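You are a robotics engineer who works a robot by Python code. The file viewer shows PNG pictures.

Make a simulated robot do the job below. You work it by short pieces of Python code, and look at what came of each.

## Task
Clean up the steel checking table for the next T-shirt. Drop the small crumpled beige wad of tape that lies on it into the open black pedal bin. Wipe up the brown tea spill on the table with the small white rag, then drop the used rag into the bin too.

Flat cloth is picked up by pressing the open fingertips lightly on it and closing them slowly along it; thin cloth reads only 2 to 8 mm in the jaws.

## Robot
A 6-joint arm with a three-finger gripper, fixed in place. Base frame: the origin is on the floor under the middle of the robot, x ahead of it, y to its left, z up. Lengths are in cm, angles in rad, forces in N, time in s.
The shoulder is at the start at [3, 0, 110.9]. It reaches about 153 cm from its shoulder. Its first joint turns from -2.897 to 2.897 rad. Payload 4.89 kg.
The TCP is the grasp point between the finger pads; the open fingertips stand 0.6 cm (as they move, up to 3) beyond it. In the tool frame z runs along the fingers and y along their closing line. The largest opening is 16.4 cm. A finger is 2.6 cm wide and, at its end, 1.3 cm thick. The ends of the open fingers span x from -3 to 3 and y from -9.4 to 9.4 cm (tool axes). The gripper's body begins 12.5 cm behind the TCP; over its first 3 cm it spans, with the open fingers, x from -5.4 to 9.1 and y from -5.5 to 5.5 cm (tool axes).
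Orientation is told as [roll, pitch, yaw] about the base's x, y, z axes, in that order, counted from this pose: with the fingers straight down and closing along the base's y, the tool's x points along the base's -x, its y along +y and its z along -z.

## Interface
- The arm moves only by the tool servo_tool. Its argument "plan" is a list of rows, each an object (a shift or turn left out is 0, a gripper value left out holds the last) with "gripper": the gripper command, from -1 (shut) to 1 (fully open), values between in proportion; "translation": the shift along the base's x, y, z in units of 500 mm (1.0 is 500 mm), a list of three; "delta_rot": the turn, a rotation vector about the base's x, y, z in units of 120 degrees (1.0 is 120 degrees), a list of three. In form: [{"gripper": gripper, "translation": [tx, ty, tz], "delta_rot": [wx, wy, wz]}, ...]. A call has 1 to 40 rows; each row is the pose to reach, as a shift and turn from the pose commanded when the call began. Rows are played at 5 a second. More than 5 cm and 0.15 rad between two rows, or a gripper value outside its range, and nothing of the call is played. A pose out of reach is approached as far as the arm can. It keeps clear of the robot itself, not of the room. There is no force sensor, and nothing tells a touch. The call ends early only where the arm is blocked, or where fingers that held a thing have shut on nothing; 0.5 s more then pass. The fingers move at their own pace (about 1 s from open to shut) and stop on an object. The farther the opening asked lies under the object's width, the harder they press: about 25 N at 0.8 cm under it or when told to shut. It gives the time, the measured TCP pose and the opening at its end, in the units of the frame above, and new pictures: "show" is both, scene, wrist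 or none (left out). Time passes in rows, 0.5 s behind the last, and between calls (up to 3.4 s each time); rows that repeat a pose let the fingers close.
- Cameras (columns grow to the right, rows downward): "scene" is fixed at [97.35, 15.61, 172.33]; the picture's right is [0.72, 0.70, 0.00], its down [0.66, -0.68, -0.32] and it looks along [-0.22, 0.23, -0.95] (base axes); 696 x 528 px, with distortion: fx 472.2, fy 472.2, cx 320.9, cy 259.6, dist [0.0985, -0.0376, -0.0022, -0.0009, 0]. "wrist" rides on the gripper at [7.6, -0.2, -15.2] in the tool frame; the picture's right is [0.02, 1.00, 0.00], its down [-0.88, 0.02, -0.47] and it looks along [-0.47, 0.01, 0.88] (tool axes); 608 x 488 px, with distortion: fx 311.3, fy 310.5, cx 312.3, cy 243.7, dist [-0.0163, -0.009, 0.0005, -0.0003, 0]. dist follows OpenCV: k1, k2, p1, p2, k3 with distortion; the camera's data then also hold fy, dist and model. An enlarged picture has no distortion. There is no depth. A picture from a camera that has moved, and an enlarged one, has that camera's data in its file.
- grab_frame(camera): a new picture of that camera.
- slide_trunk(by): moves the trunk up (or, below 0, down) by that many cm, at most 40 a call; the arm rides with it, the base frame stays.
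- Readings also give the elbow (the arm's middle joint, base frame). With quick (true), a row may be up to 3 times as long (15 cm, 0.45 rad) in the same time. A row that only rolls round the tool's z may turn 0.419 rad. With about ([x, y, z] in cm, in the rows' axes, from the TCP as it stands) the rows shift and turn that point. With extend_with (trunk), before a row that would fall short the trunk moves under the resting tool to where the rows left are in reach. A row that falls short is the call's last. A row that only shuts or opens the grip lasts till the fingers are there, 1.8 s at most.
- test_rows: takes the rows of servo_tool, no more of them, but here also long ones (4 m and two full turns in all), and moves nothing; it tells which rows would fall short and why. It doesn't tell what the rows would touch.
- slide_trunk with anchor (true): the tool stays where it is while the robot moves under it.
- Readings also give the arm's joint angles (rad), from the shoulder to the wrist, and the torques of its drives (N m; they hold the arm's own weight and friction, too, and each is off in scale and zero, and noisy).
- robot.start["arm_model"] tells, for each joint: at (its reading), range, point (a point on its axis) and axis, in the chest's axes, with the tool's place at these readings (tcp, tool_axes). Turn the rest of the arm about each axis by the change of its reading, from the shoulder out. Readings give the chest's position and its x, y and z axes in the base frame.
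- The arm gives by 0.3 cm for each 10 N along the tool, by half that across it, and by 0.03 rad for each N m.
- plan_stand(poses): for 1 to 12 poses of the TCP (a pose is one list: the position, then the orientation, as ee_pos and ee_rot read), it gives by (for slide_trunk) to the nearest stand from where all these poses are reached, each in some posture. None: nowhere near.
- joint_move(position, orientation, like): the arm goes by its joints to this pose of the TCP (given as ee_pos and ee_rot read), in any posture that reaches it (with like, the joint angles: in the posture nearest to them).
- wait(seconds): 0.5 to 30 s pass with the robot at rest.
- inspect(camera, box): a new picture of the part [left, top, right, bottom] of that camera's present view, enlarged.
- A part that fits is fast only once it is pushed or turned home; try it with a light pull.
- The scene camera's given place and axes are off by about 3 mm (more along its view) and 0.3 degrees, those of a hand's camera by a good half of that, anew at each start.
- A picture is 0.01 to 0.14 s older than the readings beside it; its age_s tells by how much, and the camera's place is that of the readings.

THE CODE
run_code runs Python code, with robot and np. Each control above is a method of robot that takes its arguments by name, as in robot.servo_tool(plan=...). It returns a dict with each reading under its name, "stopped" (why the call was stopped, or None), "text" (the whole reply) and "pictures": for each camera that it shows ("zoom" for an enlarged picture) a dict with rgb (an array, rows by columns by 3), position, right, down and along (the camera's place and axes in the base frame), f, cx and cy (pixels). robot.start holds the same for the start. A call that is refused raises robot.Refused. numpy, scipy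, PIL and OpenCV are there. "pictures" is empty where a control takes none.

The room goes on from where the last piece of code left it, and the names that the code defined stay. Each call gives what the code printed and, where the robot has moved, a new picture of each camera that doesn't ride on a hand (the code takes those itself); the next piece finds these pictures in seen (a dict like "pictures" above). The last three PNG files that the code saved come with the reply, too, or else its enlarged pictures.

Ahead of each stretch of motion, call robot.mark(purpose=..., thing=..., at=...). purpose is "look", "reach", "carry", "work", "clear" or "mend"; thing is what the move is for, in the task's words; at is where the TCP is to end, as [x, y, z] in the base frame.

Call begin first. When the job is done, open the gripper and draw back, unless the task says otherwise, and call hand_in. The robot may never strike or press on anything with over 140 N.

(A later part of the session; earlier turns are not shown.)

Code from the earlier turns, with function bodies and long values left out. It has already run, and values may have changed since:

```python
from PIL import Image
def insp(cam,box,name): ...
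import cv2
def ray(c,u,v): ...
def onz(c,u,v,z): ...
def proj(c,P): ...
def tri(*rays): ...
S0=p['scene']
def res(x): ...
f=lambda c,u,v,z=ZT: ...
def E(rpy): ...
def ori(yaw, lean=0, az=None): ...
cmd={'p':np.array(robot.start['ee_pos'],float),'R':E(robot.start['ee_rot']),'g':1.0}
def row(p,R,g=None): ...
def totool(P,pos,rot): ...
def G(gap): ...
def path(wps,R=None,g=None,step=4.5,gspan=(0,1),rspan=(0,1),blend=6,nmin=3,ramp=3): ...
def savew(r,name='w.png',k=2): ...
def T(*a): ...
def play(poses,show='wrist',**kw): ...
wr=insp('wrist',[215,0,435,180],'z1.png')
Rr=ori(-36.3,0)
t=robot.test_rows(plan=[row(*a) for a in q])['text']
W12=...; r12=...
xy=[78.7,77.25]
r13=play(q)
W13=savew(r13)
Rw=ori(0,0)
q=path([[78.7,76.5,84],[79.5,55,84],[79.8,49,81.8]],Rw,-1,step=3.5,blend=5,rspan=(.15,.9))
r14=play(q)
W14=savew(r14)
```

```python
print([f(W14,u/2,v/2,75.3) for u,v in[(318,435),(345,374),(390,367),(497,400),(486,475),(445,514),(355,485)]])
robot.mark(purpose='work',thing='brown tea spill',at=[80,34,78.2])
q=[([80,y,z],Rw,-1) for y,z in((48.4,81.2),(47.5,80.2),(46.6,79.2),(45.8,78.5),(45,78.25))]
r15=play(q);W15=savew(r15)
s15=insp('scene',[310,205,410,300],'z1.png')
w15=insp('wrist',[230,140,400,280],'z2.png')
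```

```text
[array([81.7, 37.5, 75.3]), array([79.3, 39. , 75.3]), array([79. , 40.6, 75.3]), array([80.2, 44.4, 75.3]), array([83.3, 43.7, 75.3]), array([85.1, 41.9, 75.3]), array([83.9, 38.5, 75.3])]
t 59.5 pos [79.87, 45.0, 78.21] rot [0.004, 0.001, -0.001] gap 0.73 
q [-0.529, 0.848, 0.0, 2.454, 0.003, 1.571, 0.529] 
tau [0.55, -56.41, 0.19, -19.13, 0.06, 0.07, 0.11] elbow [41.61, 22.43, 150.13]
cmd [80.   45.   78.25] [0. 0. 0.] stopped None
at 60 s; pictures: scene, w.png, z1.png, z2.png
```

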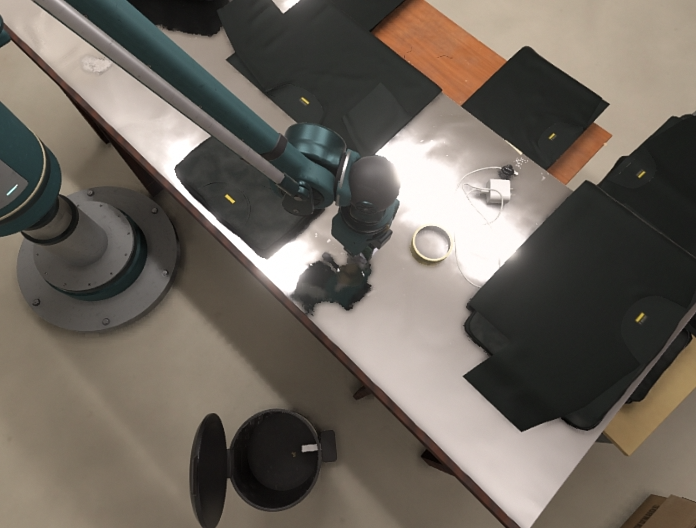

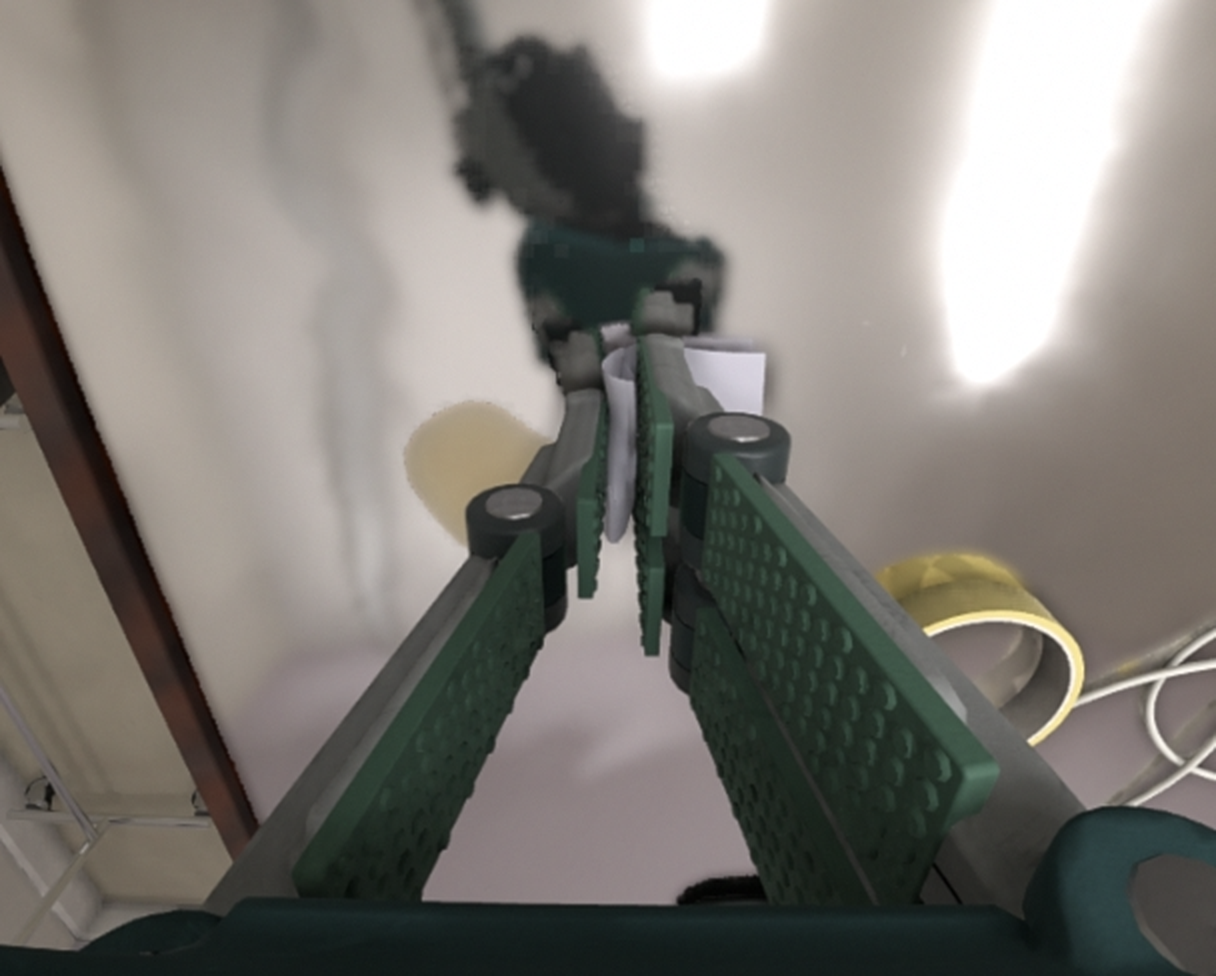

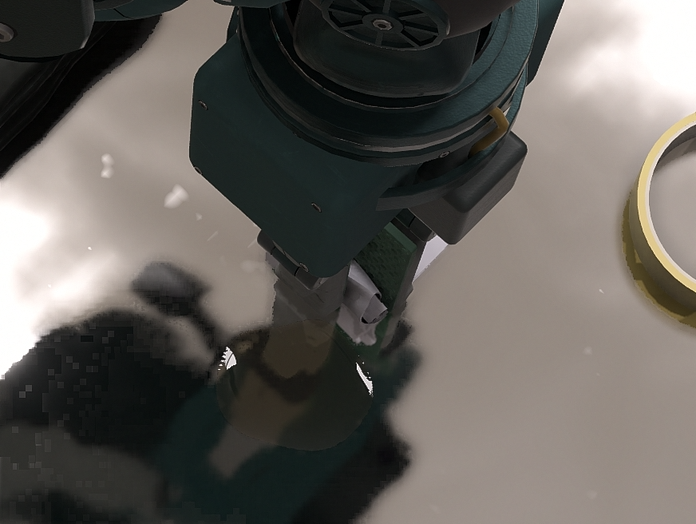

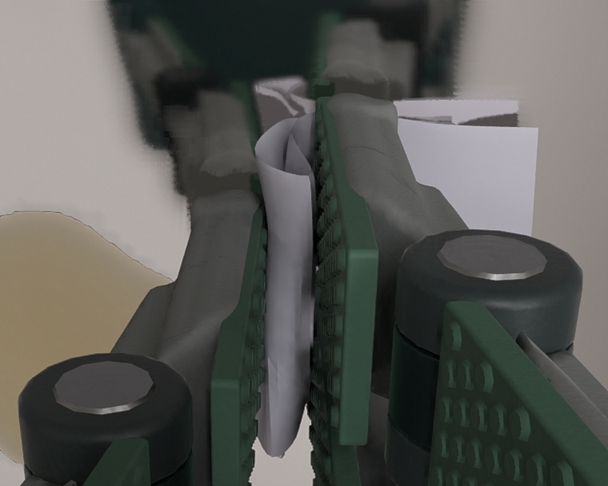

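```python
robot.mark(purpose='work',thing='brown tea spill',at=[80.5,34.5,78.15])
q=path([[80.5,43,78.15],[80.5,34.5,78.15]],step=.8,ramp=1,blend=1);print(len(q))
r16=play(q);W16=savew(r16)
s16=insp('scene',[300,215,400,310],'z1.png')
```

```text
15
t 62.9 pos [80.38, 34.57, 78.18] rot [0.004, 0.001, -0.001] gap 0.77 
q [-0.419, 0.803, 0.0, 2.513, 0.003, 1.571, 0.417] 
tau [0.4, -54.33, 0.27, -17.63, 0.05, 0.04, 0.06] elbow [41.82, 17.36, 152.35]
cmd [80.5  34.5  78.15] [0. 0. 0.] stopped None
at 63 s; pictures: scene, w.png, z1.png
```

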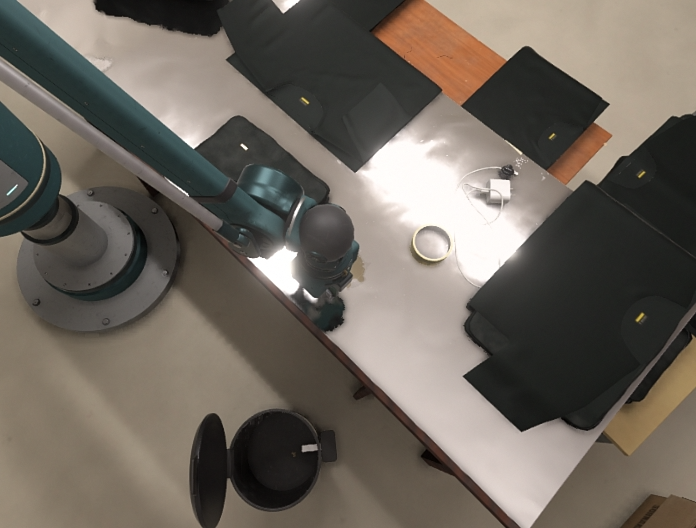

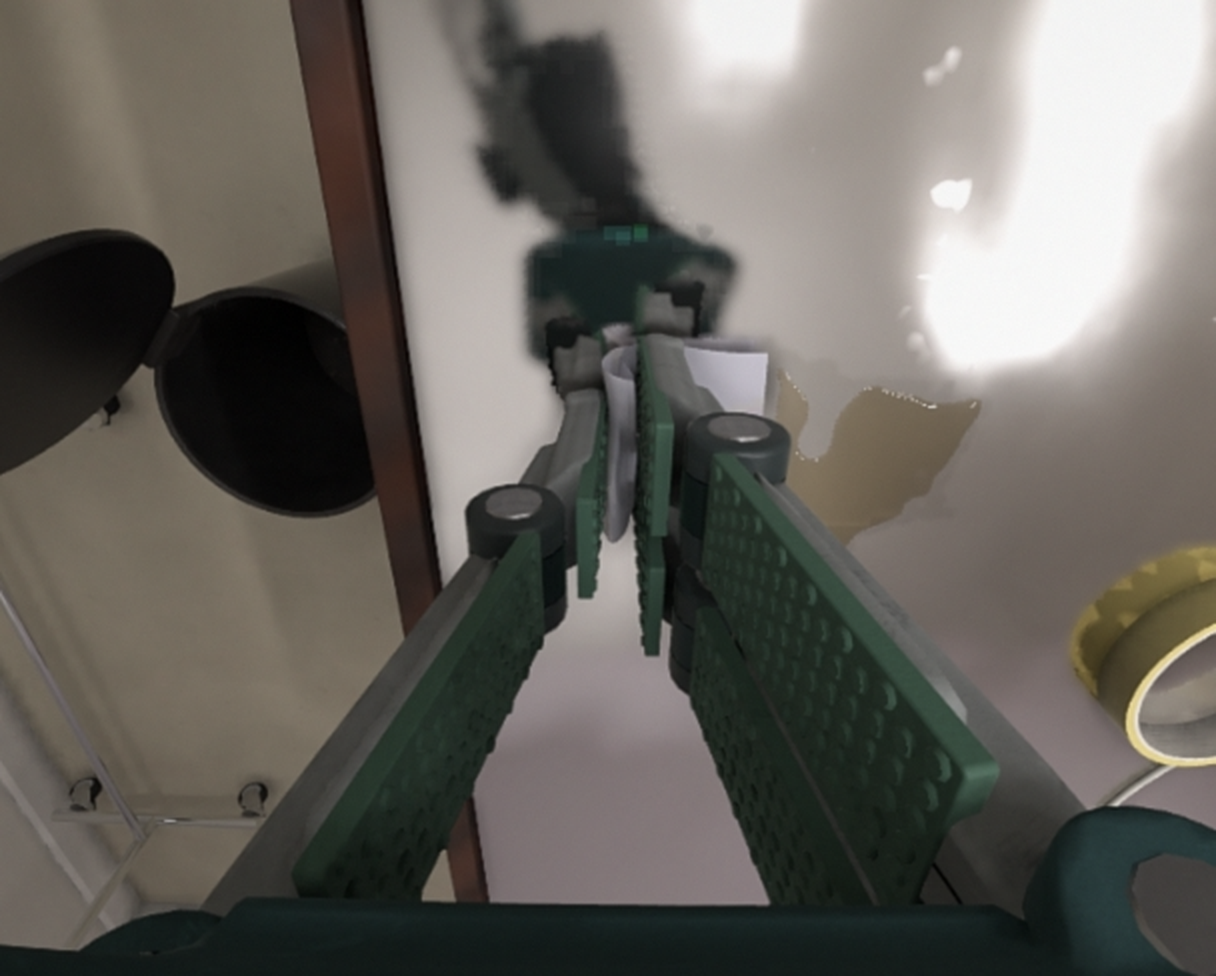

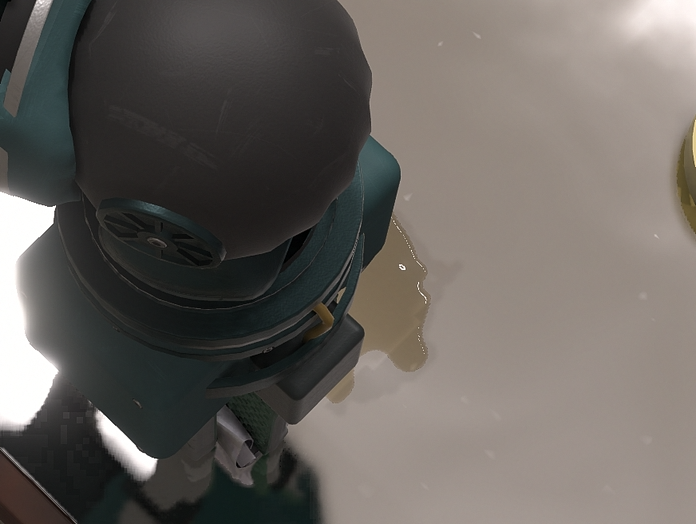

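```python
def force(r):
    q4=r['joint angles'][3];return round((26.4*np.sin(q4)+2.4+r['joint torques'][3])/(0.547*np.sin(q4)),1)
robot.mark(purpose='work',thing='brown tea spill',at=[82,46.5,77.85])
q=path([[82,35.2,77.85],[82,46.5,77.85]],step=.7,ramp=1,blend=1);print(len(q))
r17=play(q);W17=savew(r17);print(force(r17))
s17=insp('scene',[300,215,400,310],'z1.png')
```

```text
20
t 67.2 pos [82.07, 46.54, 78.0] rot [-0.003, 0.003, -0.001] gap 0.72 
q [-0.532, 0.878, 0.0, 2.421, 0.0, 1.573, 0.532] 
tau [-0.82, -55.88, 0.35, -17.72, 0.71, -0.31, 0.07] elbow [42.28, 22.98, 148.95]
cmd [82.   46.5  77.85] [0. 0. 0.] stopped None
5.8
at 67 s; pictures: scene, w.png, z1.png
```

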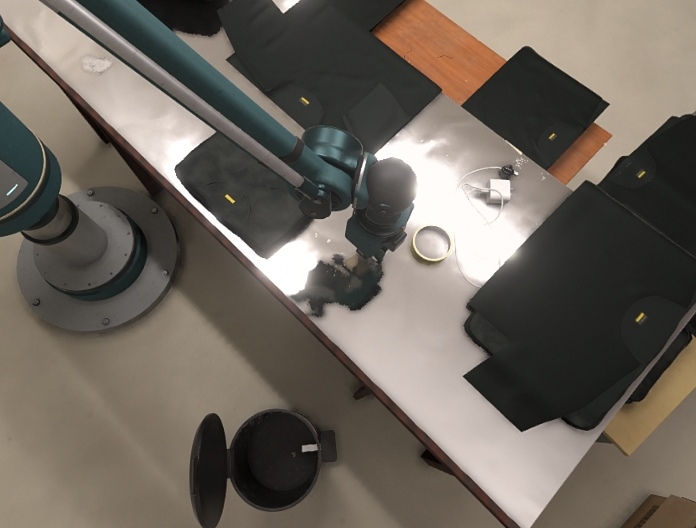

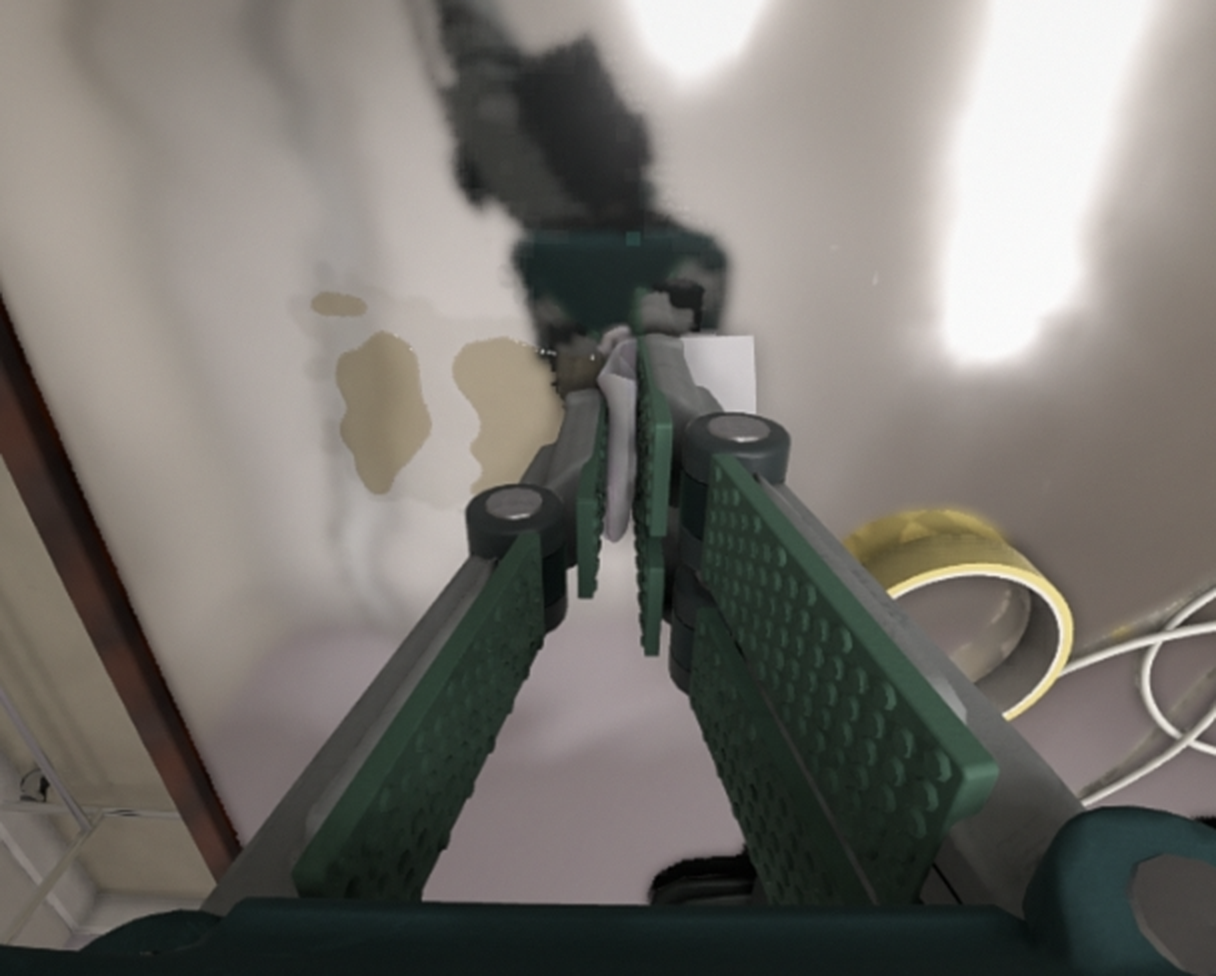

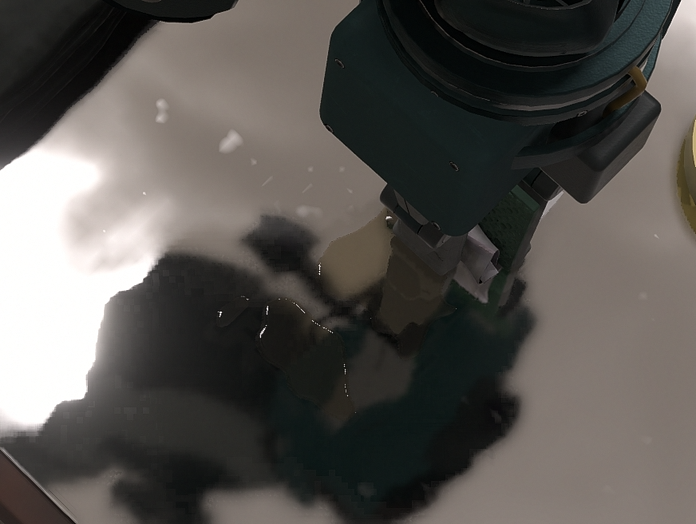

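```python
print([f(W17,u/2,v/2,75.3) for u,v in[(311,303),(365,303),(380,333),(380,493),(455,365),(490,338),(475,490)]])
print('roll',T((S0,431,243),(W17,955/2,650/2)))
robot.mark(purpose='work',thing='brown tea spill',at=[82,47.5,77.75])
Z=77.75
q=path([[80.3,46.5,Z],[80.0,34.5,Z],[82.3,34.5,Z],[82.3,47.5,Z]],step=.8,ramp=1,blend=1.2);print(len(q))
r18=play(q);W18=savew(r18);print(force(r18))
s18=insp('scene',[300,215,400,310],'z1.png')
```

```text
[array([78.2, 37.6, 75.3]), array([78.2, 39.1, 75.3]), array([79. , 39.4, 75.3]), array([84.3, 38.5, 75.3]), array([79.9, 41.5, 75.3]), array([79.1, 42.6, 75.3]), array([84.2, 41.7, 75.3])]
roll (array([89.33, 57.92, 76.87]), array([0.32, 0.32]))
36
t 74.8 pos [82.22, 47.36, 77.95] rot [-0.003, 0.003, -0.001] gap 0.72 
q [-0.539, 0.887, 0.0, 2.412, -0.002, 1.571, 0.541] 
tau [-1.81, -55.24, 0.38, -17.17, 0.96, -0.3, 0.07] elbow [42.4, 23.43, 148.24]
cmd [82.3  47.5  77.75] [0. 0. 0.] stopped None
7.8
at 75 s; pictures: scene, w.png, z1.png
```

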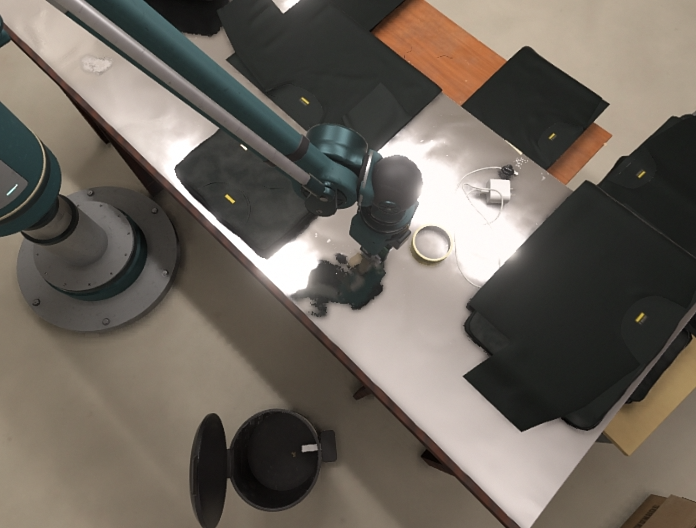

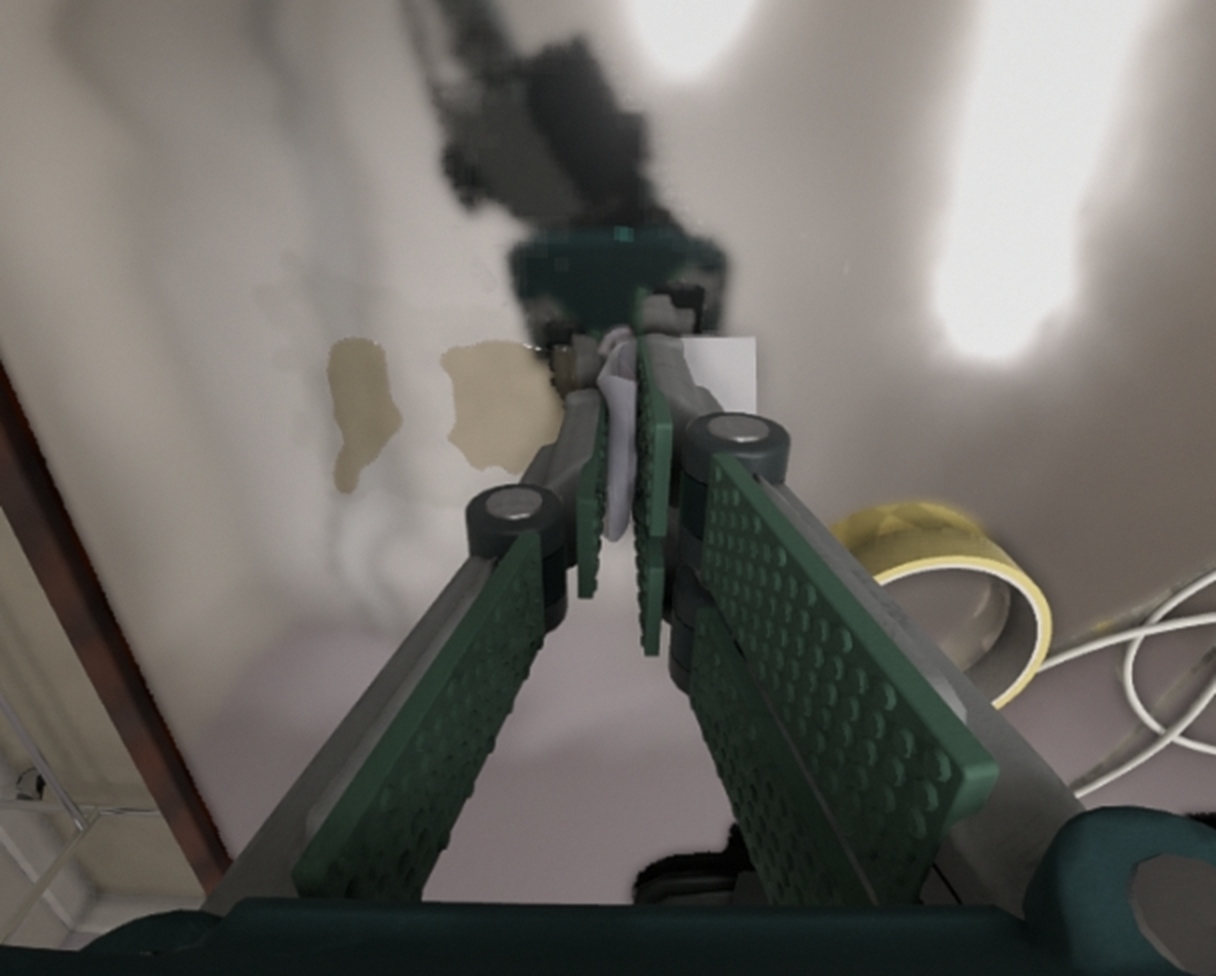

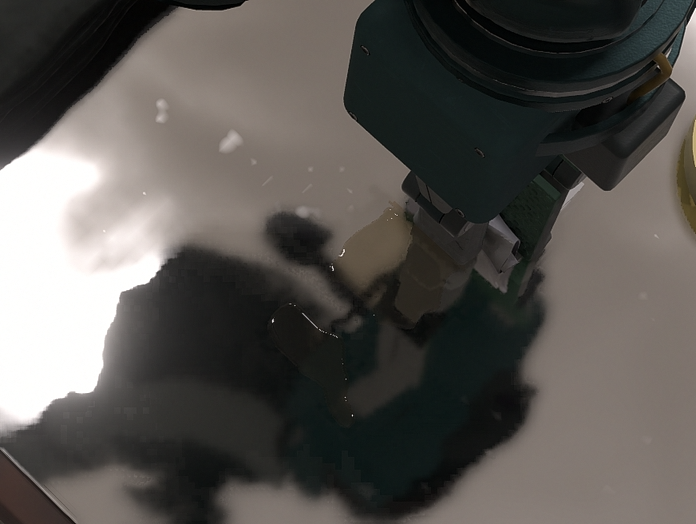

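```python
xs=np.arange(73,91,.05);ys=np.arange(30,54,.05)
XX,YY=np.meshgrid(xs,ys,indexing='ij')
def ortho(c):
    uv=proj(c,np.stack([XX.ravel(),YY.ravel(),np.full(XX.size,75.3)],1)).astype(np.float32)
    return cv2.remap(c['rgb'],uv[:,0].reshape(XX.shape),uv[:,1].reshape(XX.shape),cv2.INTER_CUBIC)
def tint(c):
    o=cv2.GaussianBlur(ortho(c).astype(float),(0,0),1.5)+1
    return np.log(o[...,0]/o[...,2])
def sheet(cs,name='o.png'):
    a=np.hstack([ortho(c) for c in cs])
    b=np.hstack([cv2.applyColorMap(np.clip((tint(c))/.6*255,0,255).astype(np.uint8),cv2.COLORMAP_JET)[...,::-1] for c in cs])
    im=np.vstack([a,b]).copy()
    for k in range(len(cs)):
        for y in range(30,54,5): cv2.putText(im,'|%d'%y,(k*len(ys)+int((y-30)/.05)-2,12),0,.4,(255,0,0))
    for x in range(75,91,5): cv2.putText(im,'_%d'%x,(0,int((x-73)/.05)),0,.4,(255,0,0))
    Image.fromarray(im).save(name)
sheet([W14,W16,W17,W18])
for c in(W14,W15,W16,W17,W18):
    t=tint(c);print([round(t[int((x-73)/.05),int((y-30)/.05)],3) for x,y in((81,38.8),(81,43),(81,41),(76,40))])
```

```text
[np.float64(0.383), np.float64(0.381), np.float64(0.398), np.float64(0.071)]
[np.float64(0.302), np.float64(0.041), np.float64(0.327), np.float64(0.064)]
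[np.float64(-0.08), np.float64(0.328), np.float64(0.256), np.float64(0.077)]
[np.float64(0.264), np.float64(0.228), np.float64(0.077), np.float64(0.069)]
[np.float64(0.249), np.float64(0.221), np.float64(0.074), np.float64(0.07)]
at 75 s; pictures: o.png
```

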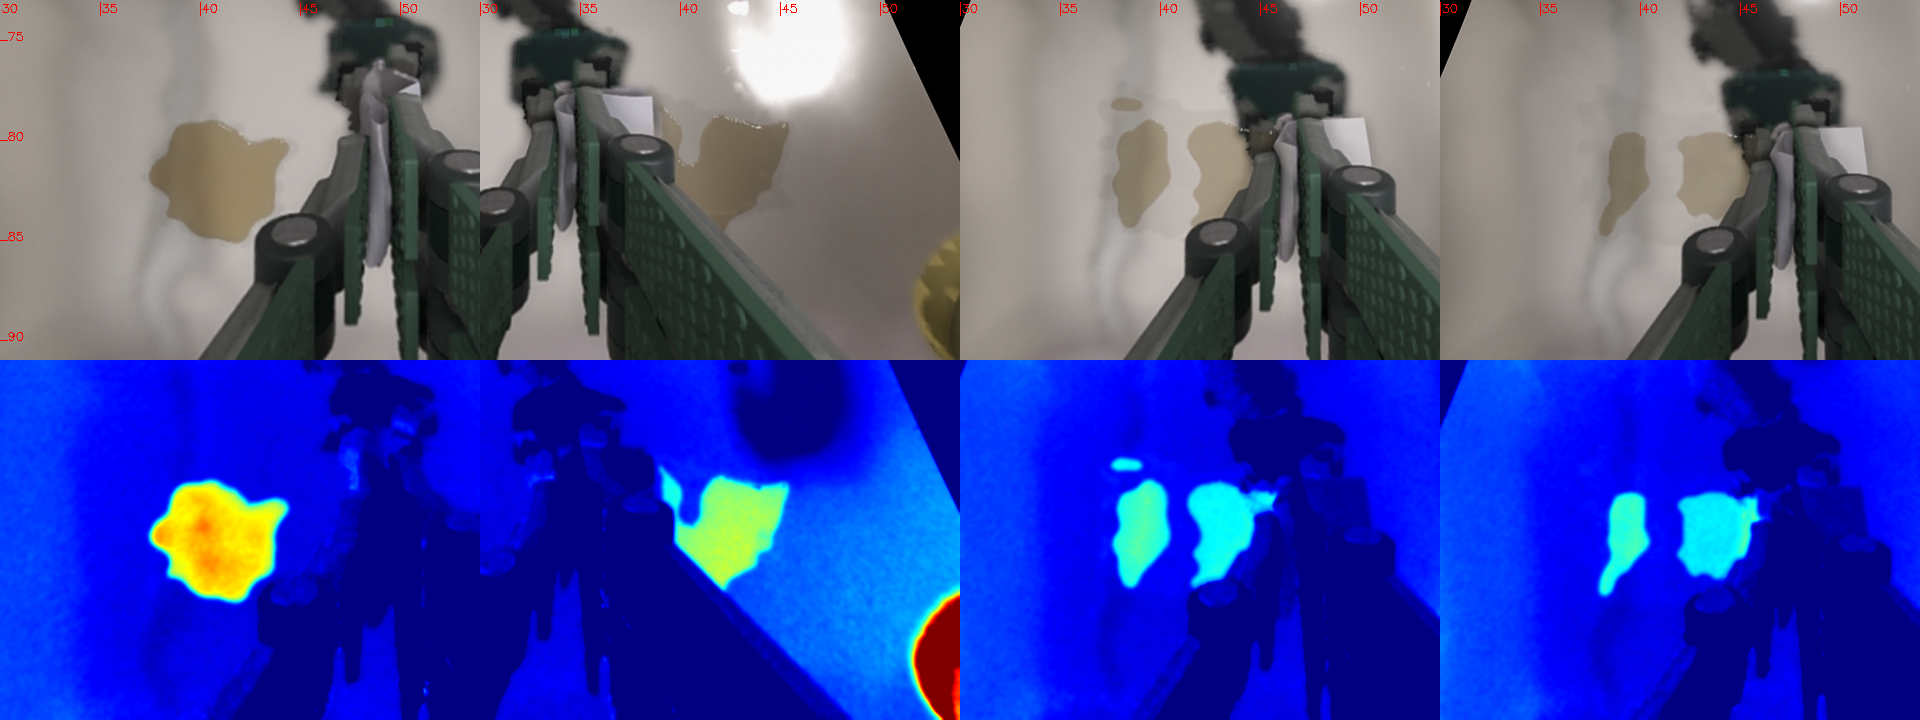

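```python
def ragt(c):
    m=c['rgb'][182:200,355:372].reshape(-1,3).mean(0);return round(float(np.log(m[0]/m[2])),3)
print([ragt(c) for c in(W13,W15,W16,W17,W18)])
robot.mark(purpose='work',thing='brown tea spill',at=[82.2,48,77.65])
Z=77.65
q=path([[82,46.5,Z],[82,36,Z]],step=.65,ramp=1,blend=.5)
c0=dict(cmd);cmd['p']=q[-1][0];q+=path([[82.2,48,Z]],step=.65,ramp=1);cmd.update(c0);print(len(q))
r19=play(q);W19=savew(r19);print(force(r19),ragt(W19))
sheet([W17,W18,W19])
```

```text
[-0.025, -0.03, -0.03, 0.017, 0.016]
39
t 83.0 pos [82.08, 48.07, 77.99] rot [-0.003, 0.003, -0.001] gap 0.72 
q [-0.546, 0.888, 0.0, 2.41, -0.002, 1.573, 0.546] 
tau [-1.46, -53.31, 0.23, -16.55, 0.99, -0.58, 0.08] elbow [42.33, 23.96, 147.99]
cmd [82.2  48.   77.65] [0. 0. 0.] stopped None
9.5 0.017
at 83 s; pictures: scene, w.png, o.png
```

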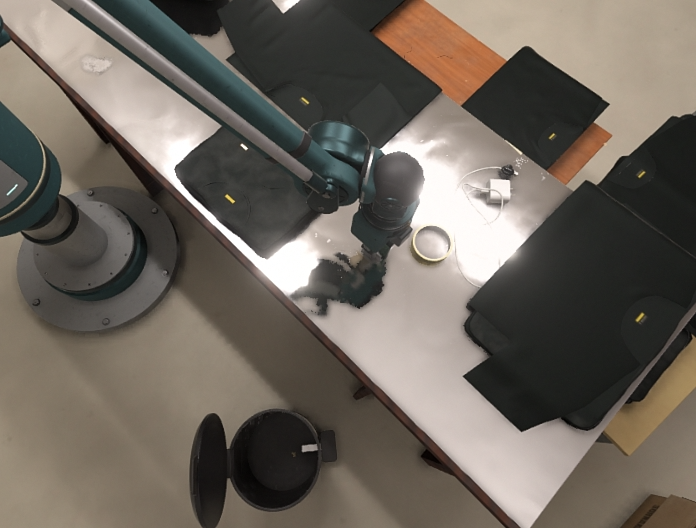

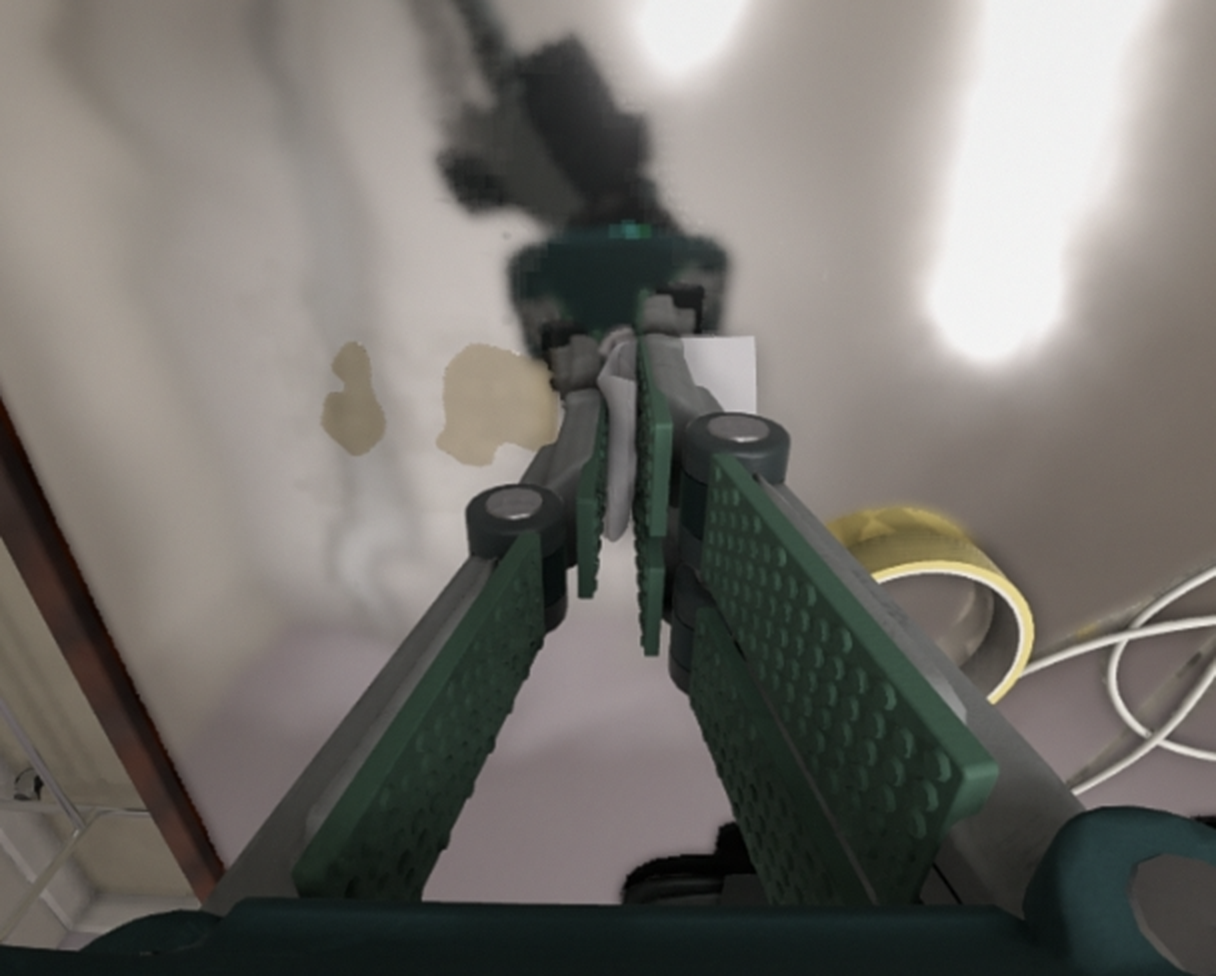

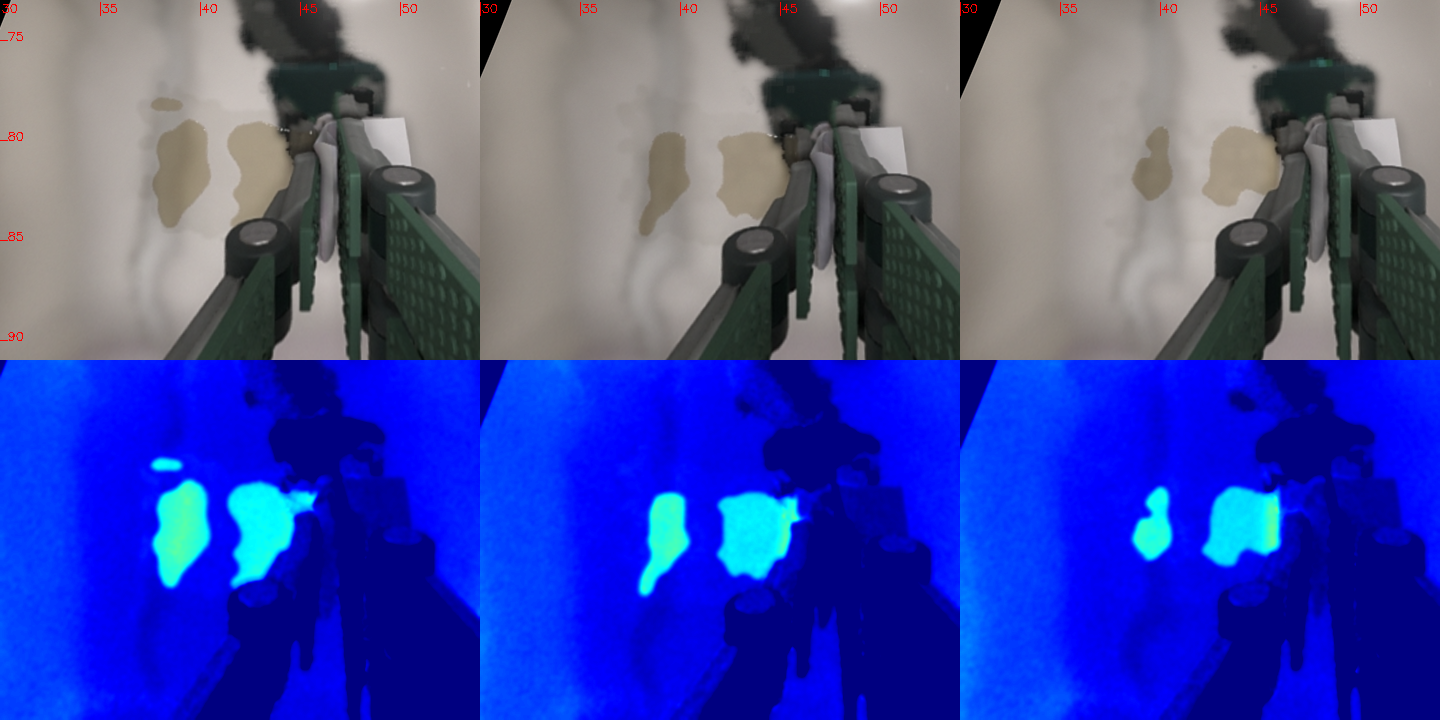

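```python
robot.mark(purpose='work',thing='brown tea spill',at=[81.5,37.6,77.7])
Z=77.7
def circ(cx,cy,rx,ry,n,per=8,ph=np.pi/2):
    return [(np.array([cx+rx*np.cos(ph+2*np.pi*k/per),cy+ry*np.sin(ph+2*np.pi*k/per),Z]),Rw,-1) for k in range(1,n+1)]
q=path([[81.5,43,Z]],step=1.1,ramp=1)+circ(81.5,42.3,.7,.7,28)
c0=dict(cmd);cmd['p']=q[-1][0];q+=path([[81.5,37.6,Z]],step=1.0,ramp=1);cmd.update(c0);print(len(q))
r20=play(q);W20=savew(r20);print(force(r20),ragt(W20))
sheet([W18,W19,W20])
```

```text
40
t 91.5 pos [81.64, 37.76, 78.02] rot [0.007, -0.001, 0.003] gap 0.76 
q [-0.445, 0.827, 0.0, 2.487, 0.007, 1.567, 0.443] 
tau [1.93, -50.93, 0.13, -14.49, -0.83, 0.6, 0.16] elbow [42.46, 19.06, 151.09]
cmd [81.5 37.6 77.7] [0. 0. 0.] stopped None
12.0 0.018
at 91 s; pictures: scene, w.png, o.png
```

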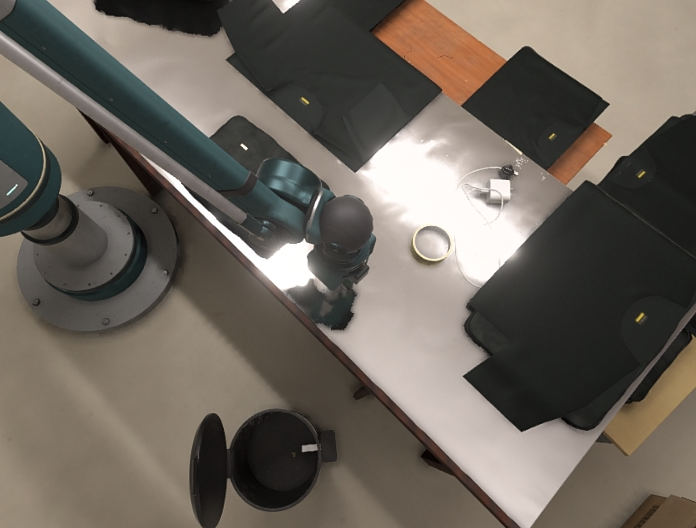

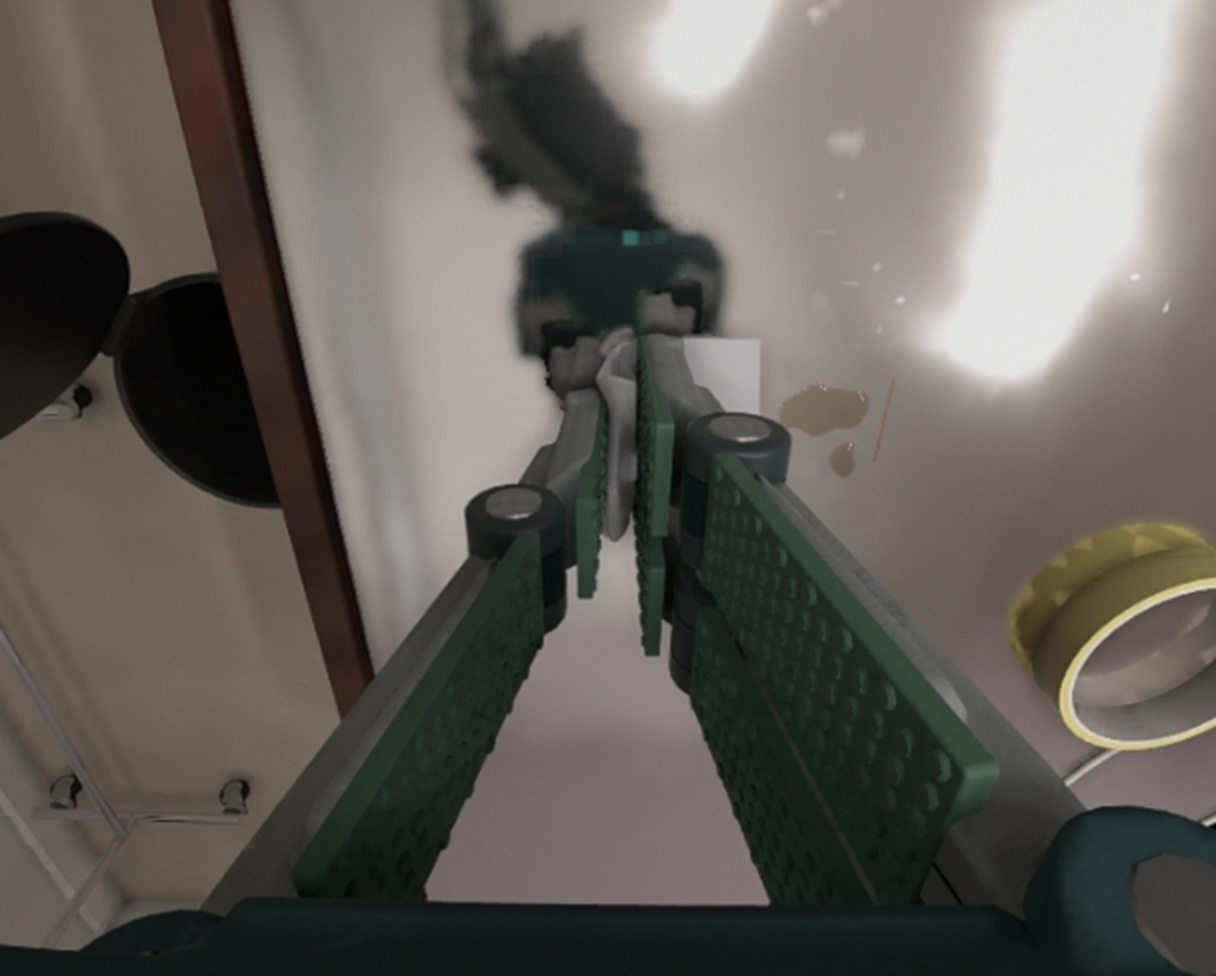

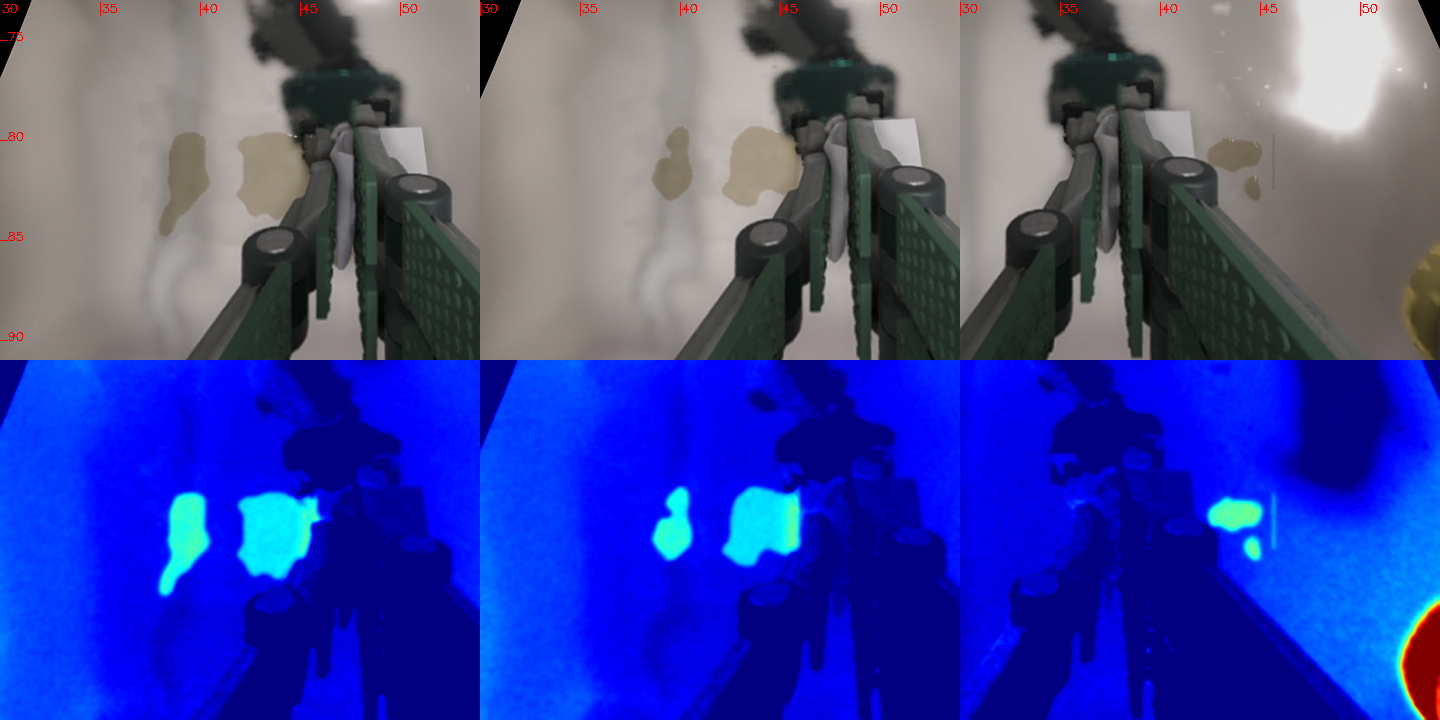

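```python
robot.mark(purpose='work',thing='brown tea spill',at=[81.3,43.6,77.7])
q=circ(81.5,38.2,.7,.7,36,ph=-np.pi/2)
c0=dict(cmd);cmd['p']=q[-1][0];q+=path([[81.3,41.8,Z]],step=1.0,ramp=0);cmd.update(c0);print(len(q))
r21=play(q,show='none')
q=circ(81.3,42.7,.7,.9,36,ph=-np.pi/2)
r22=play(q);W22=savew(r22);print(force(r22),ragt(W22))
sheet([W19,W20,W22])
```

```text
39
t 99.8 pos [81.26, 41.65, 78.08] rot [-0.002, -0.002, 0.001] gap 0.72 
q [-0.49, 0.846, 0.0, 2.463, -0.002, 1.571, 0.49] 
tau [-2.62, -51.68, 0.3, -15.04, 1.26, -0.18, 0.05] elbow [42.22, 20.92, 150.13]
cmd [81.3 41.8 77.7] [0. 0. 0.] stopped None
t 107.3 pos [81.45, 43.52, 77.95] rot [0.0, -0.004, -0.001] gap 0.72 
q [-0.508, 0.857, 0.0, 2.45, -0.002, 1.569, 0.51] 
tau [-1.83, -53.08, 0.28, -14.77, 1.08, 0.19, 0.14] elbow [42.03, 21.84, 150.05]
cmd [81.3 43.6 77.7] [0. 0. 0.] stopped None
12.8 0.016
at 107 s; pictures: scene, w.png, o.png
```

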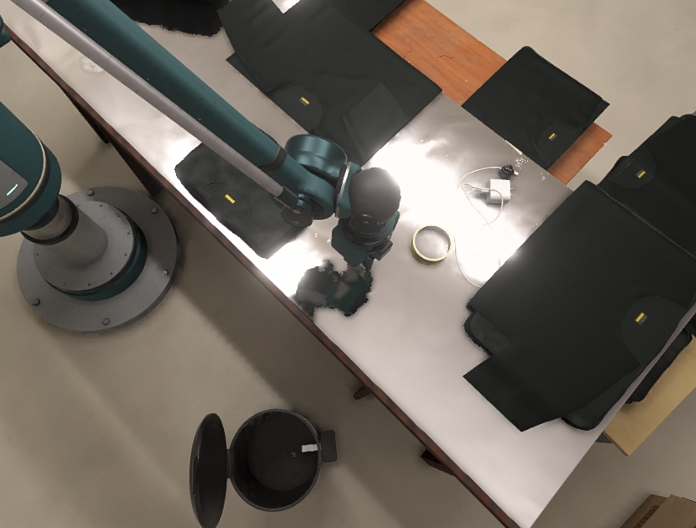

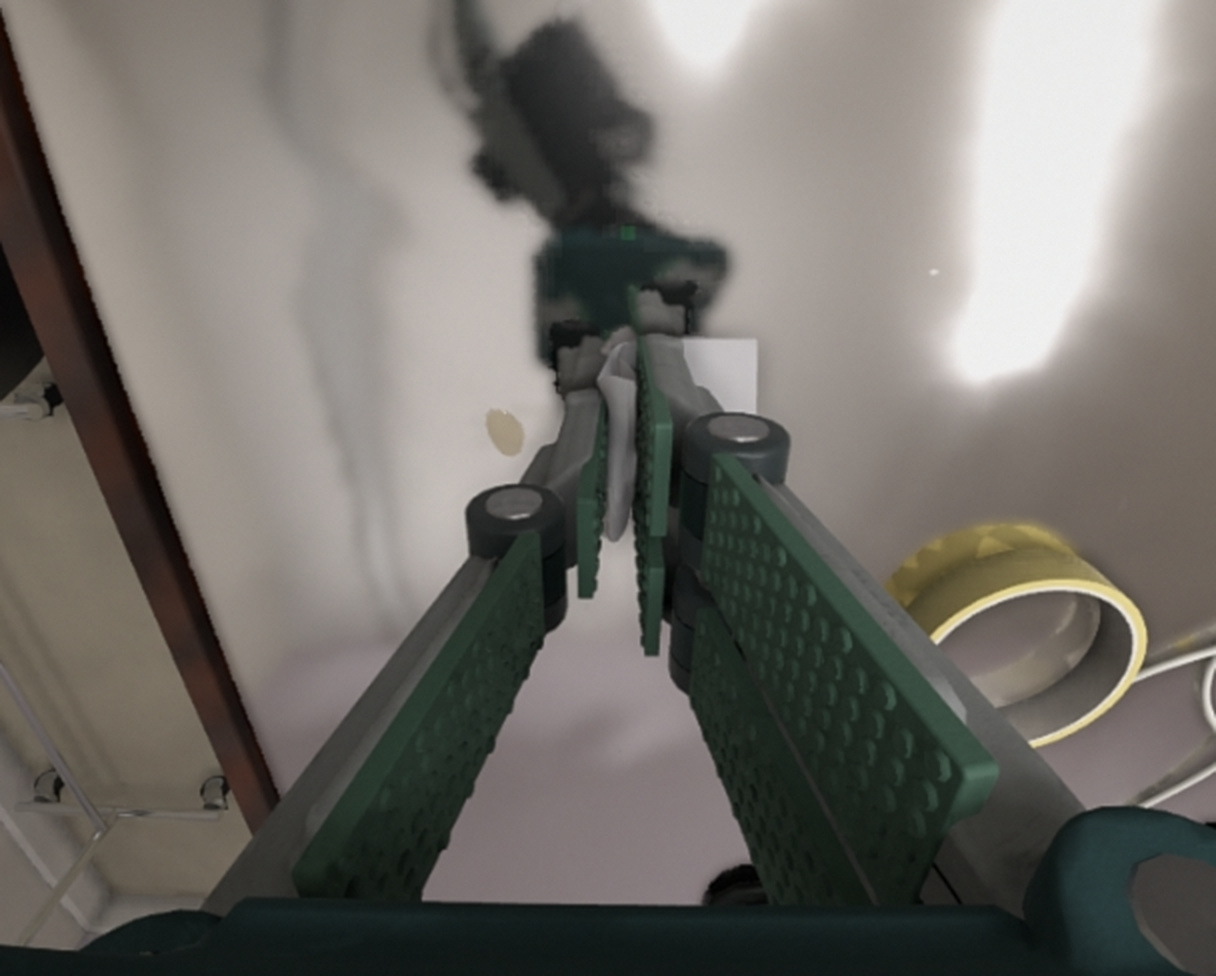

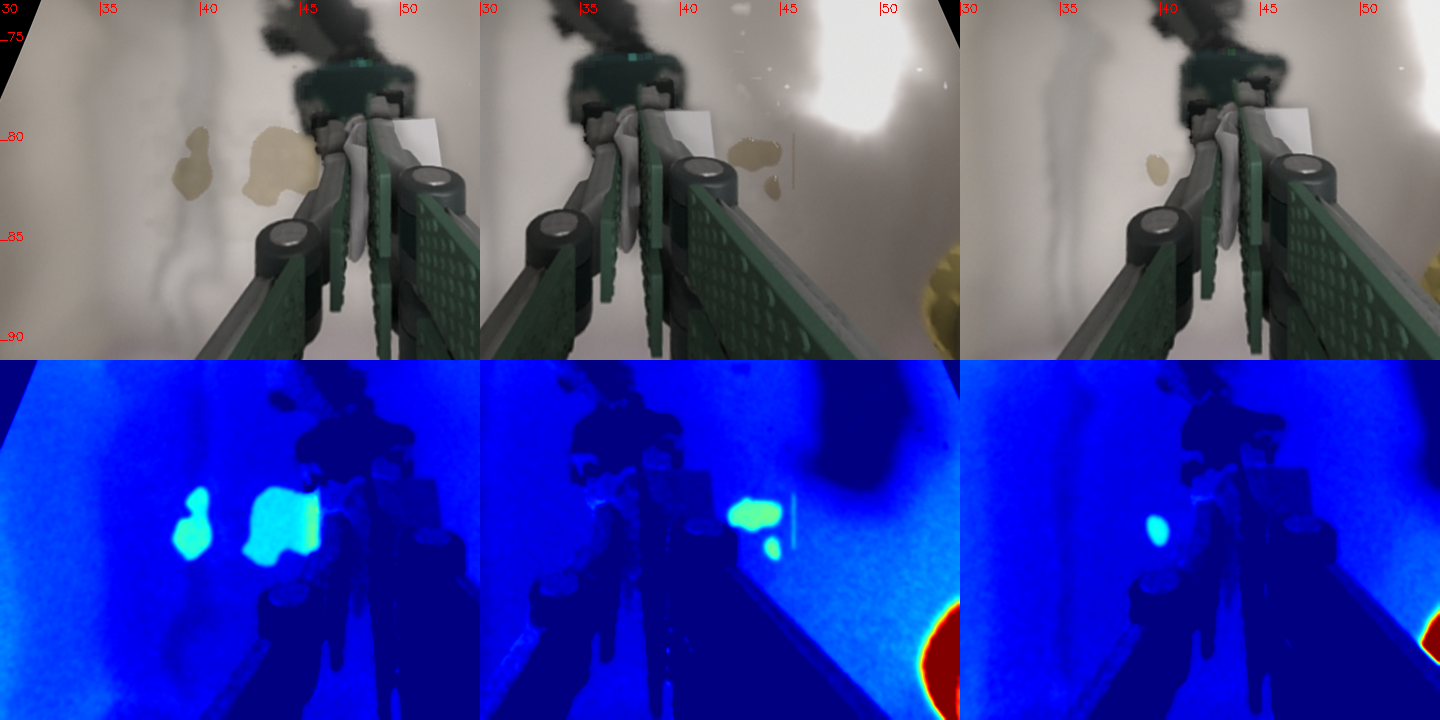

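```python
robot.mark(purpose='work',thing='brown tea spill',at=[81.7,37.4,77.7])
q=path([[81.7,39,Z]],step=1.2,ramp=0)+circ(81.7,38.2,1.7,.8,36);print(len(q))
r23=play(q);W23=savew(r23);print(force(r23),ragt(W23))
sheet([W20,W22,W23])
```

```text
40
t 115.8 pos [81.69, 37.43, 78.07] rot [0.007, 0.005, 0.001] gap 0.77 
q [-0.443, 0.831, 0.0, 2.484, 0.007, 1.573, 0.442] 
tau [1.26, -51.44, 0.29, -16.1, -0.49, -0.41, 0.14] elbow [42.24, 18.87, 151.01]
cmd [81.7 37.4 77.7] [0. 0. 0.] stopped None
7.3 0.016
at 116 s; pictures: scene, w.png, o.png
```

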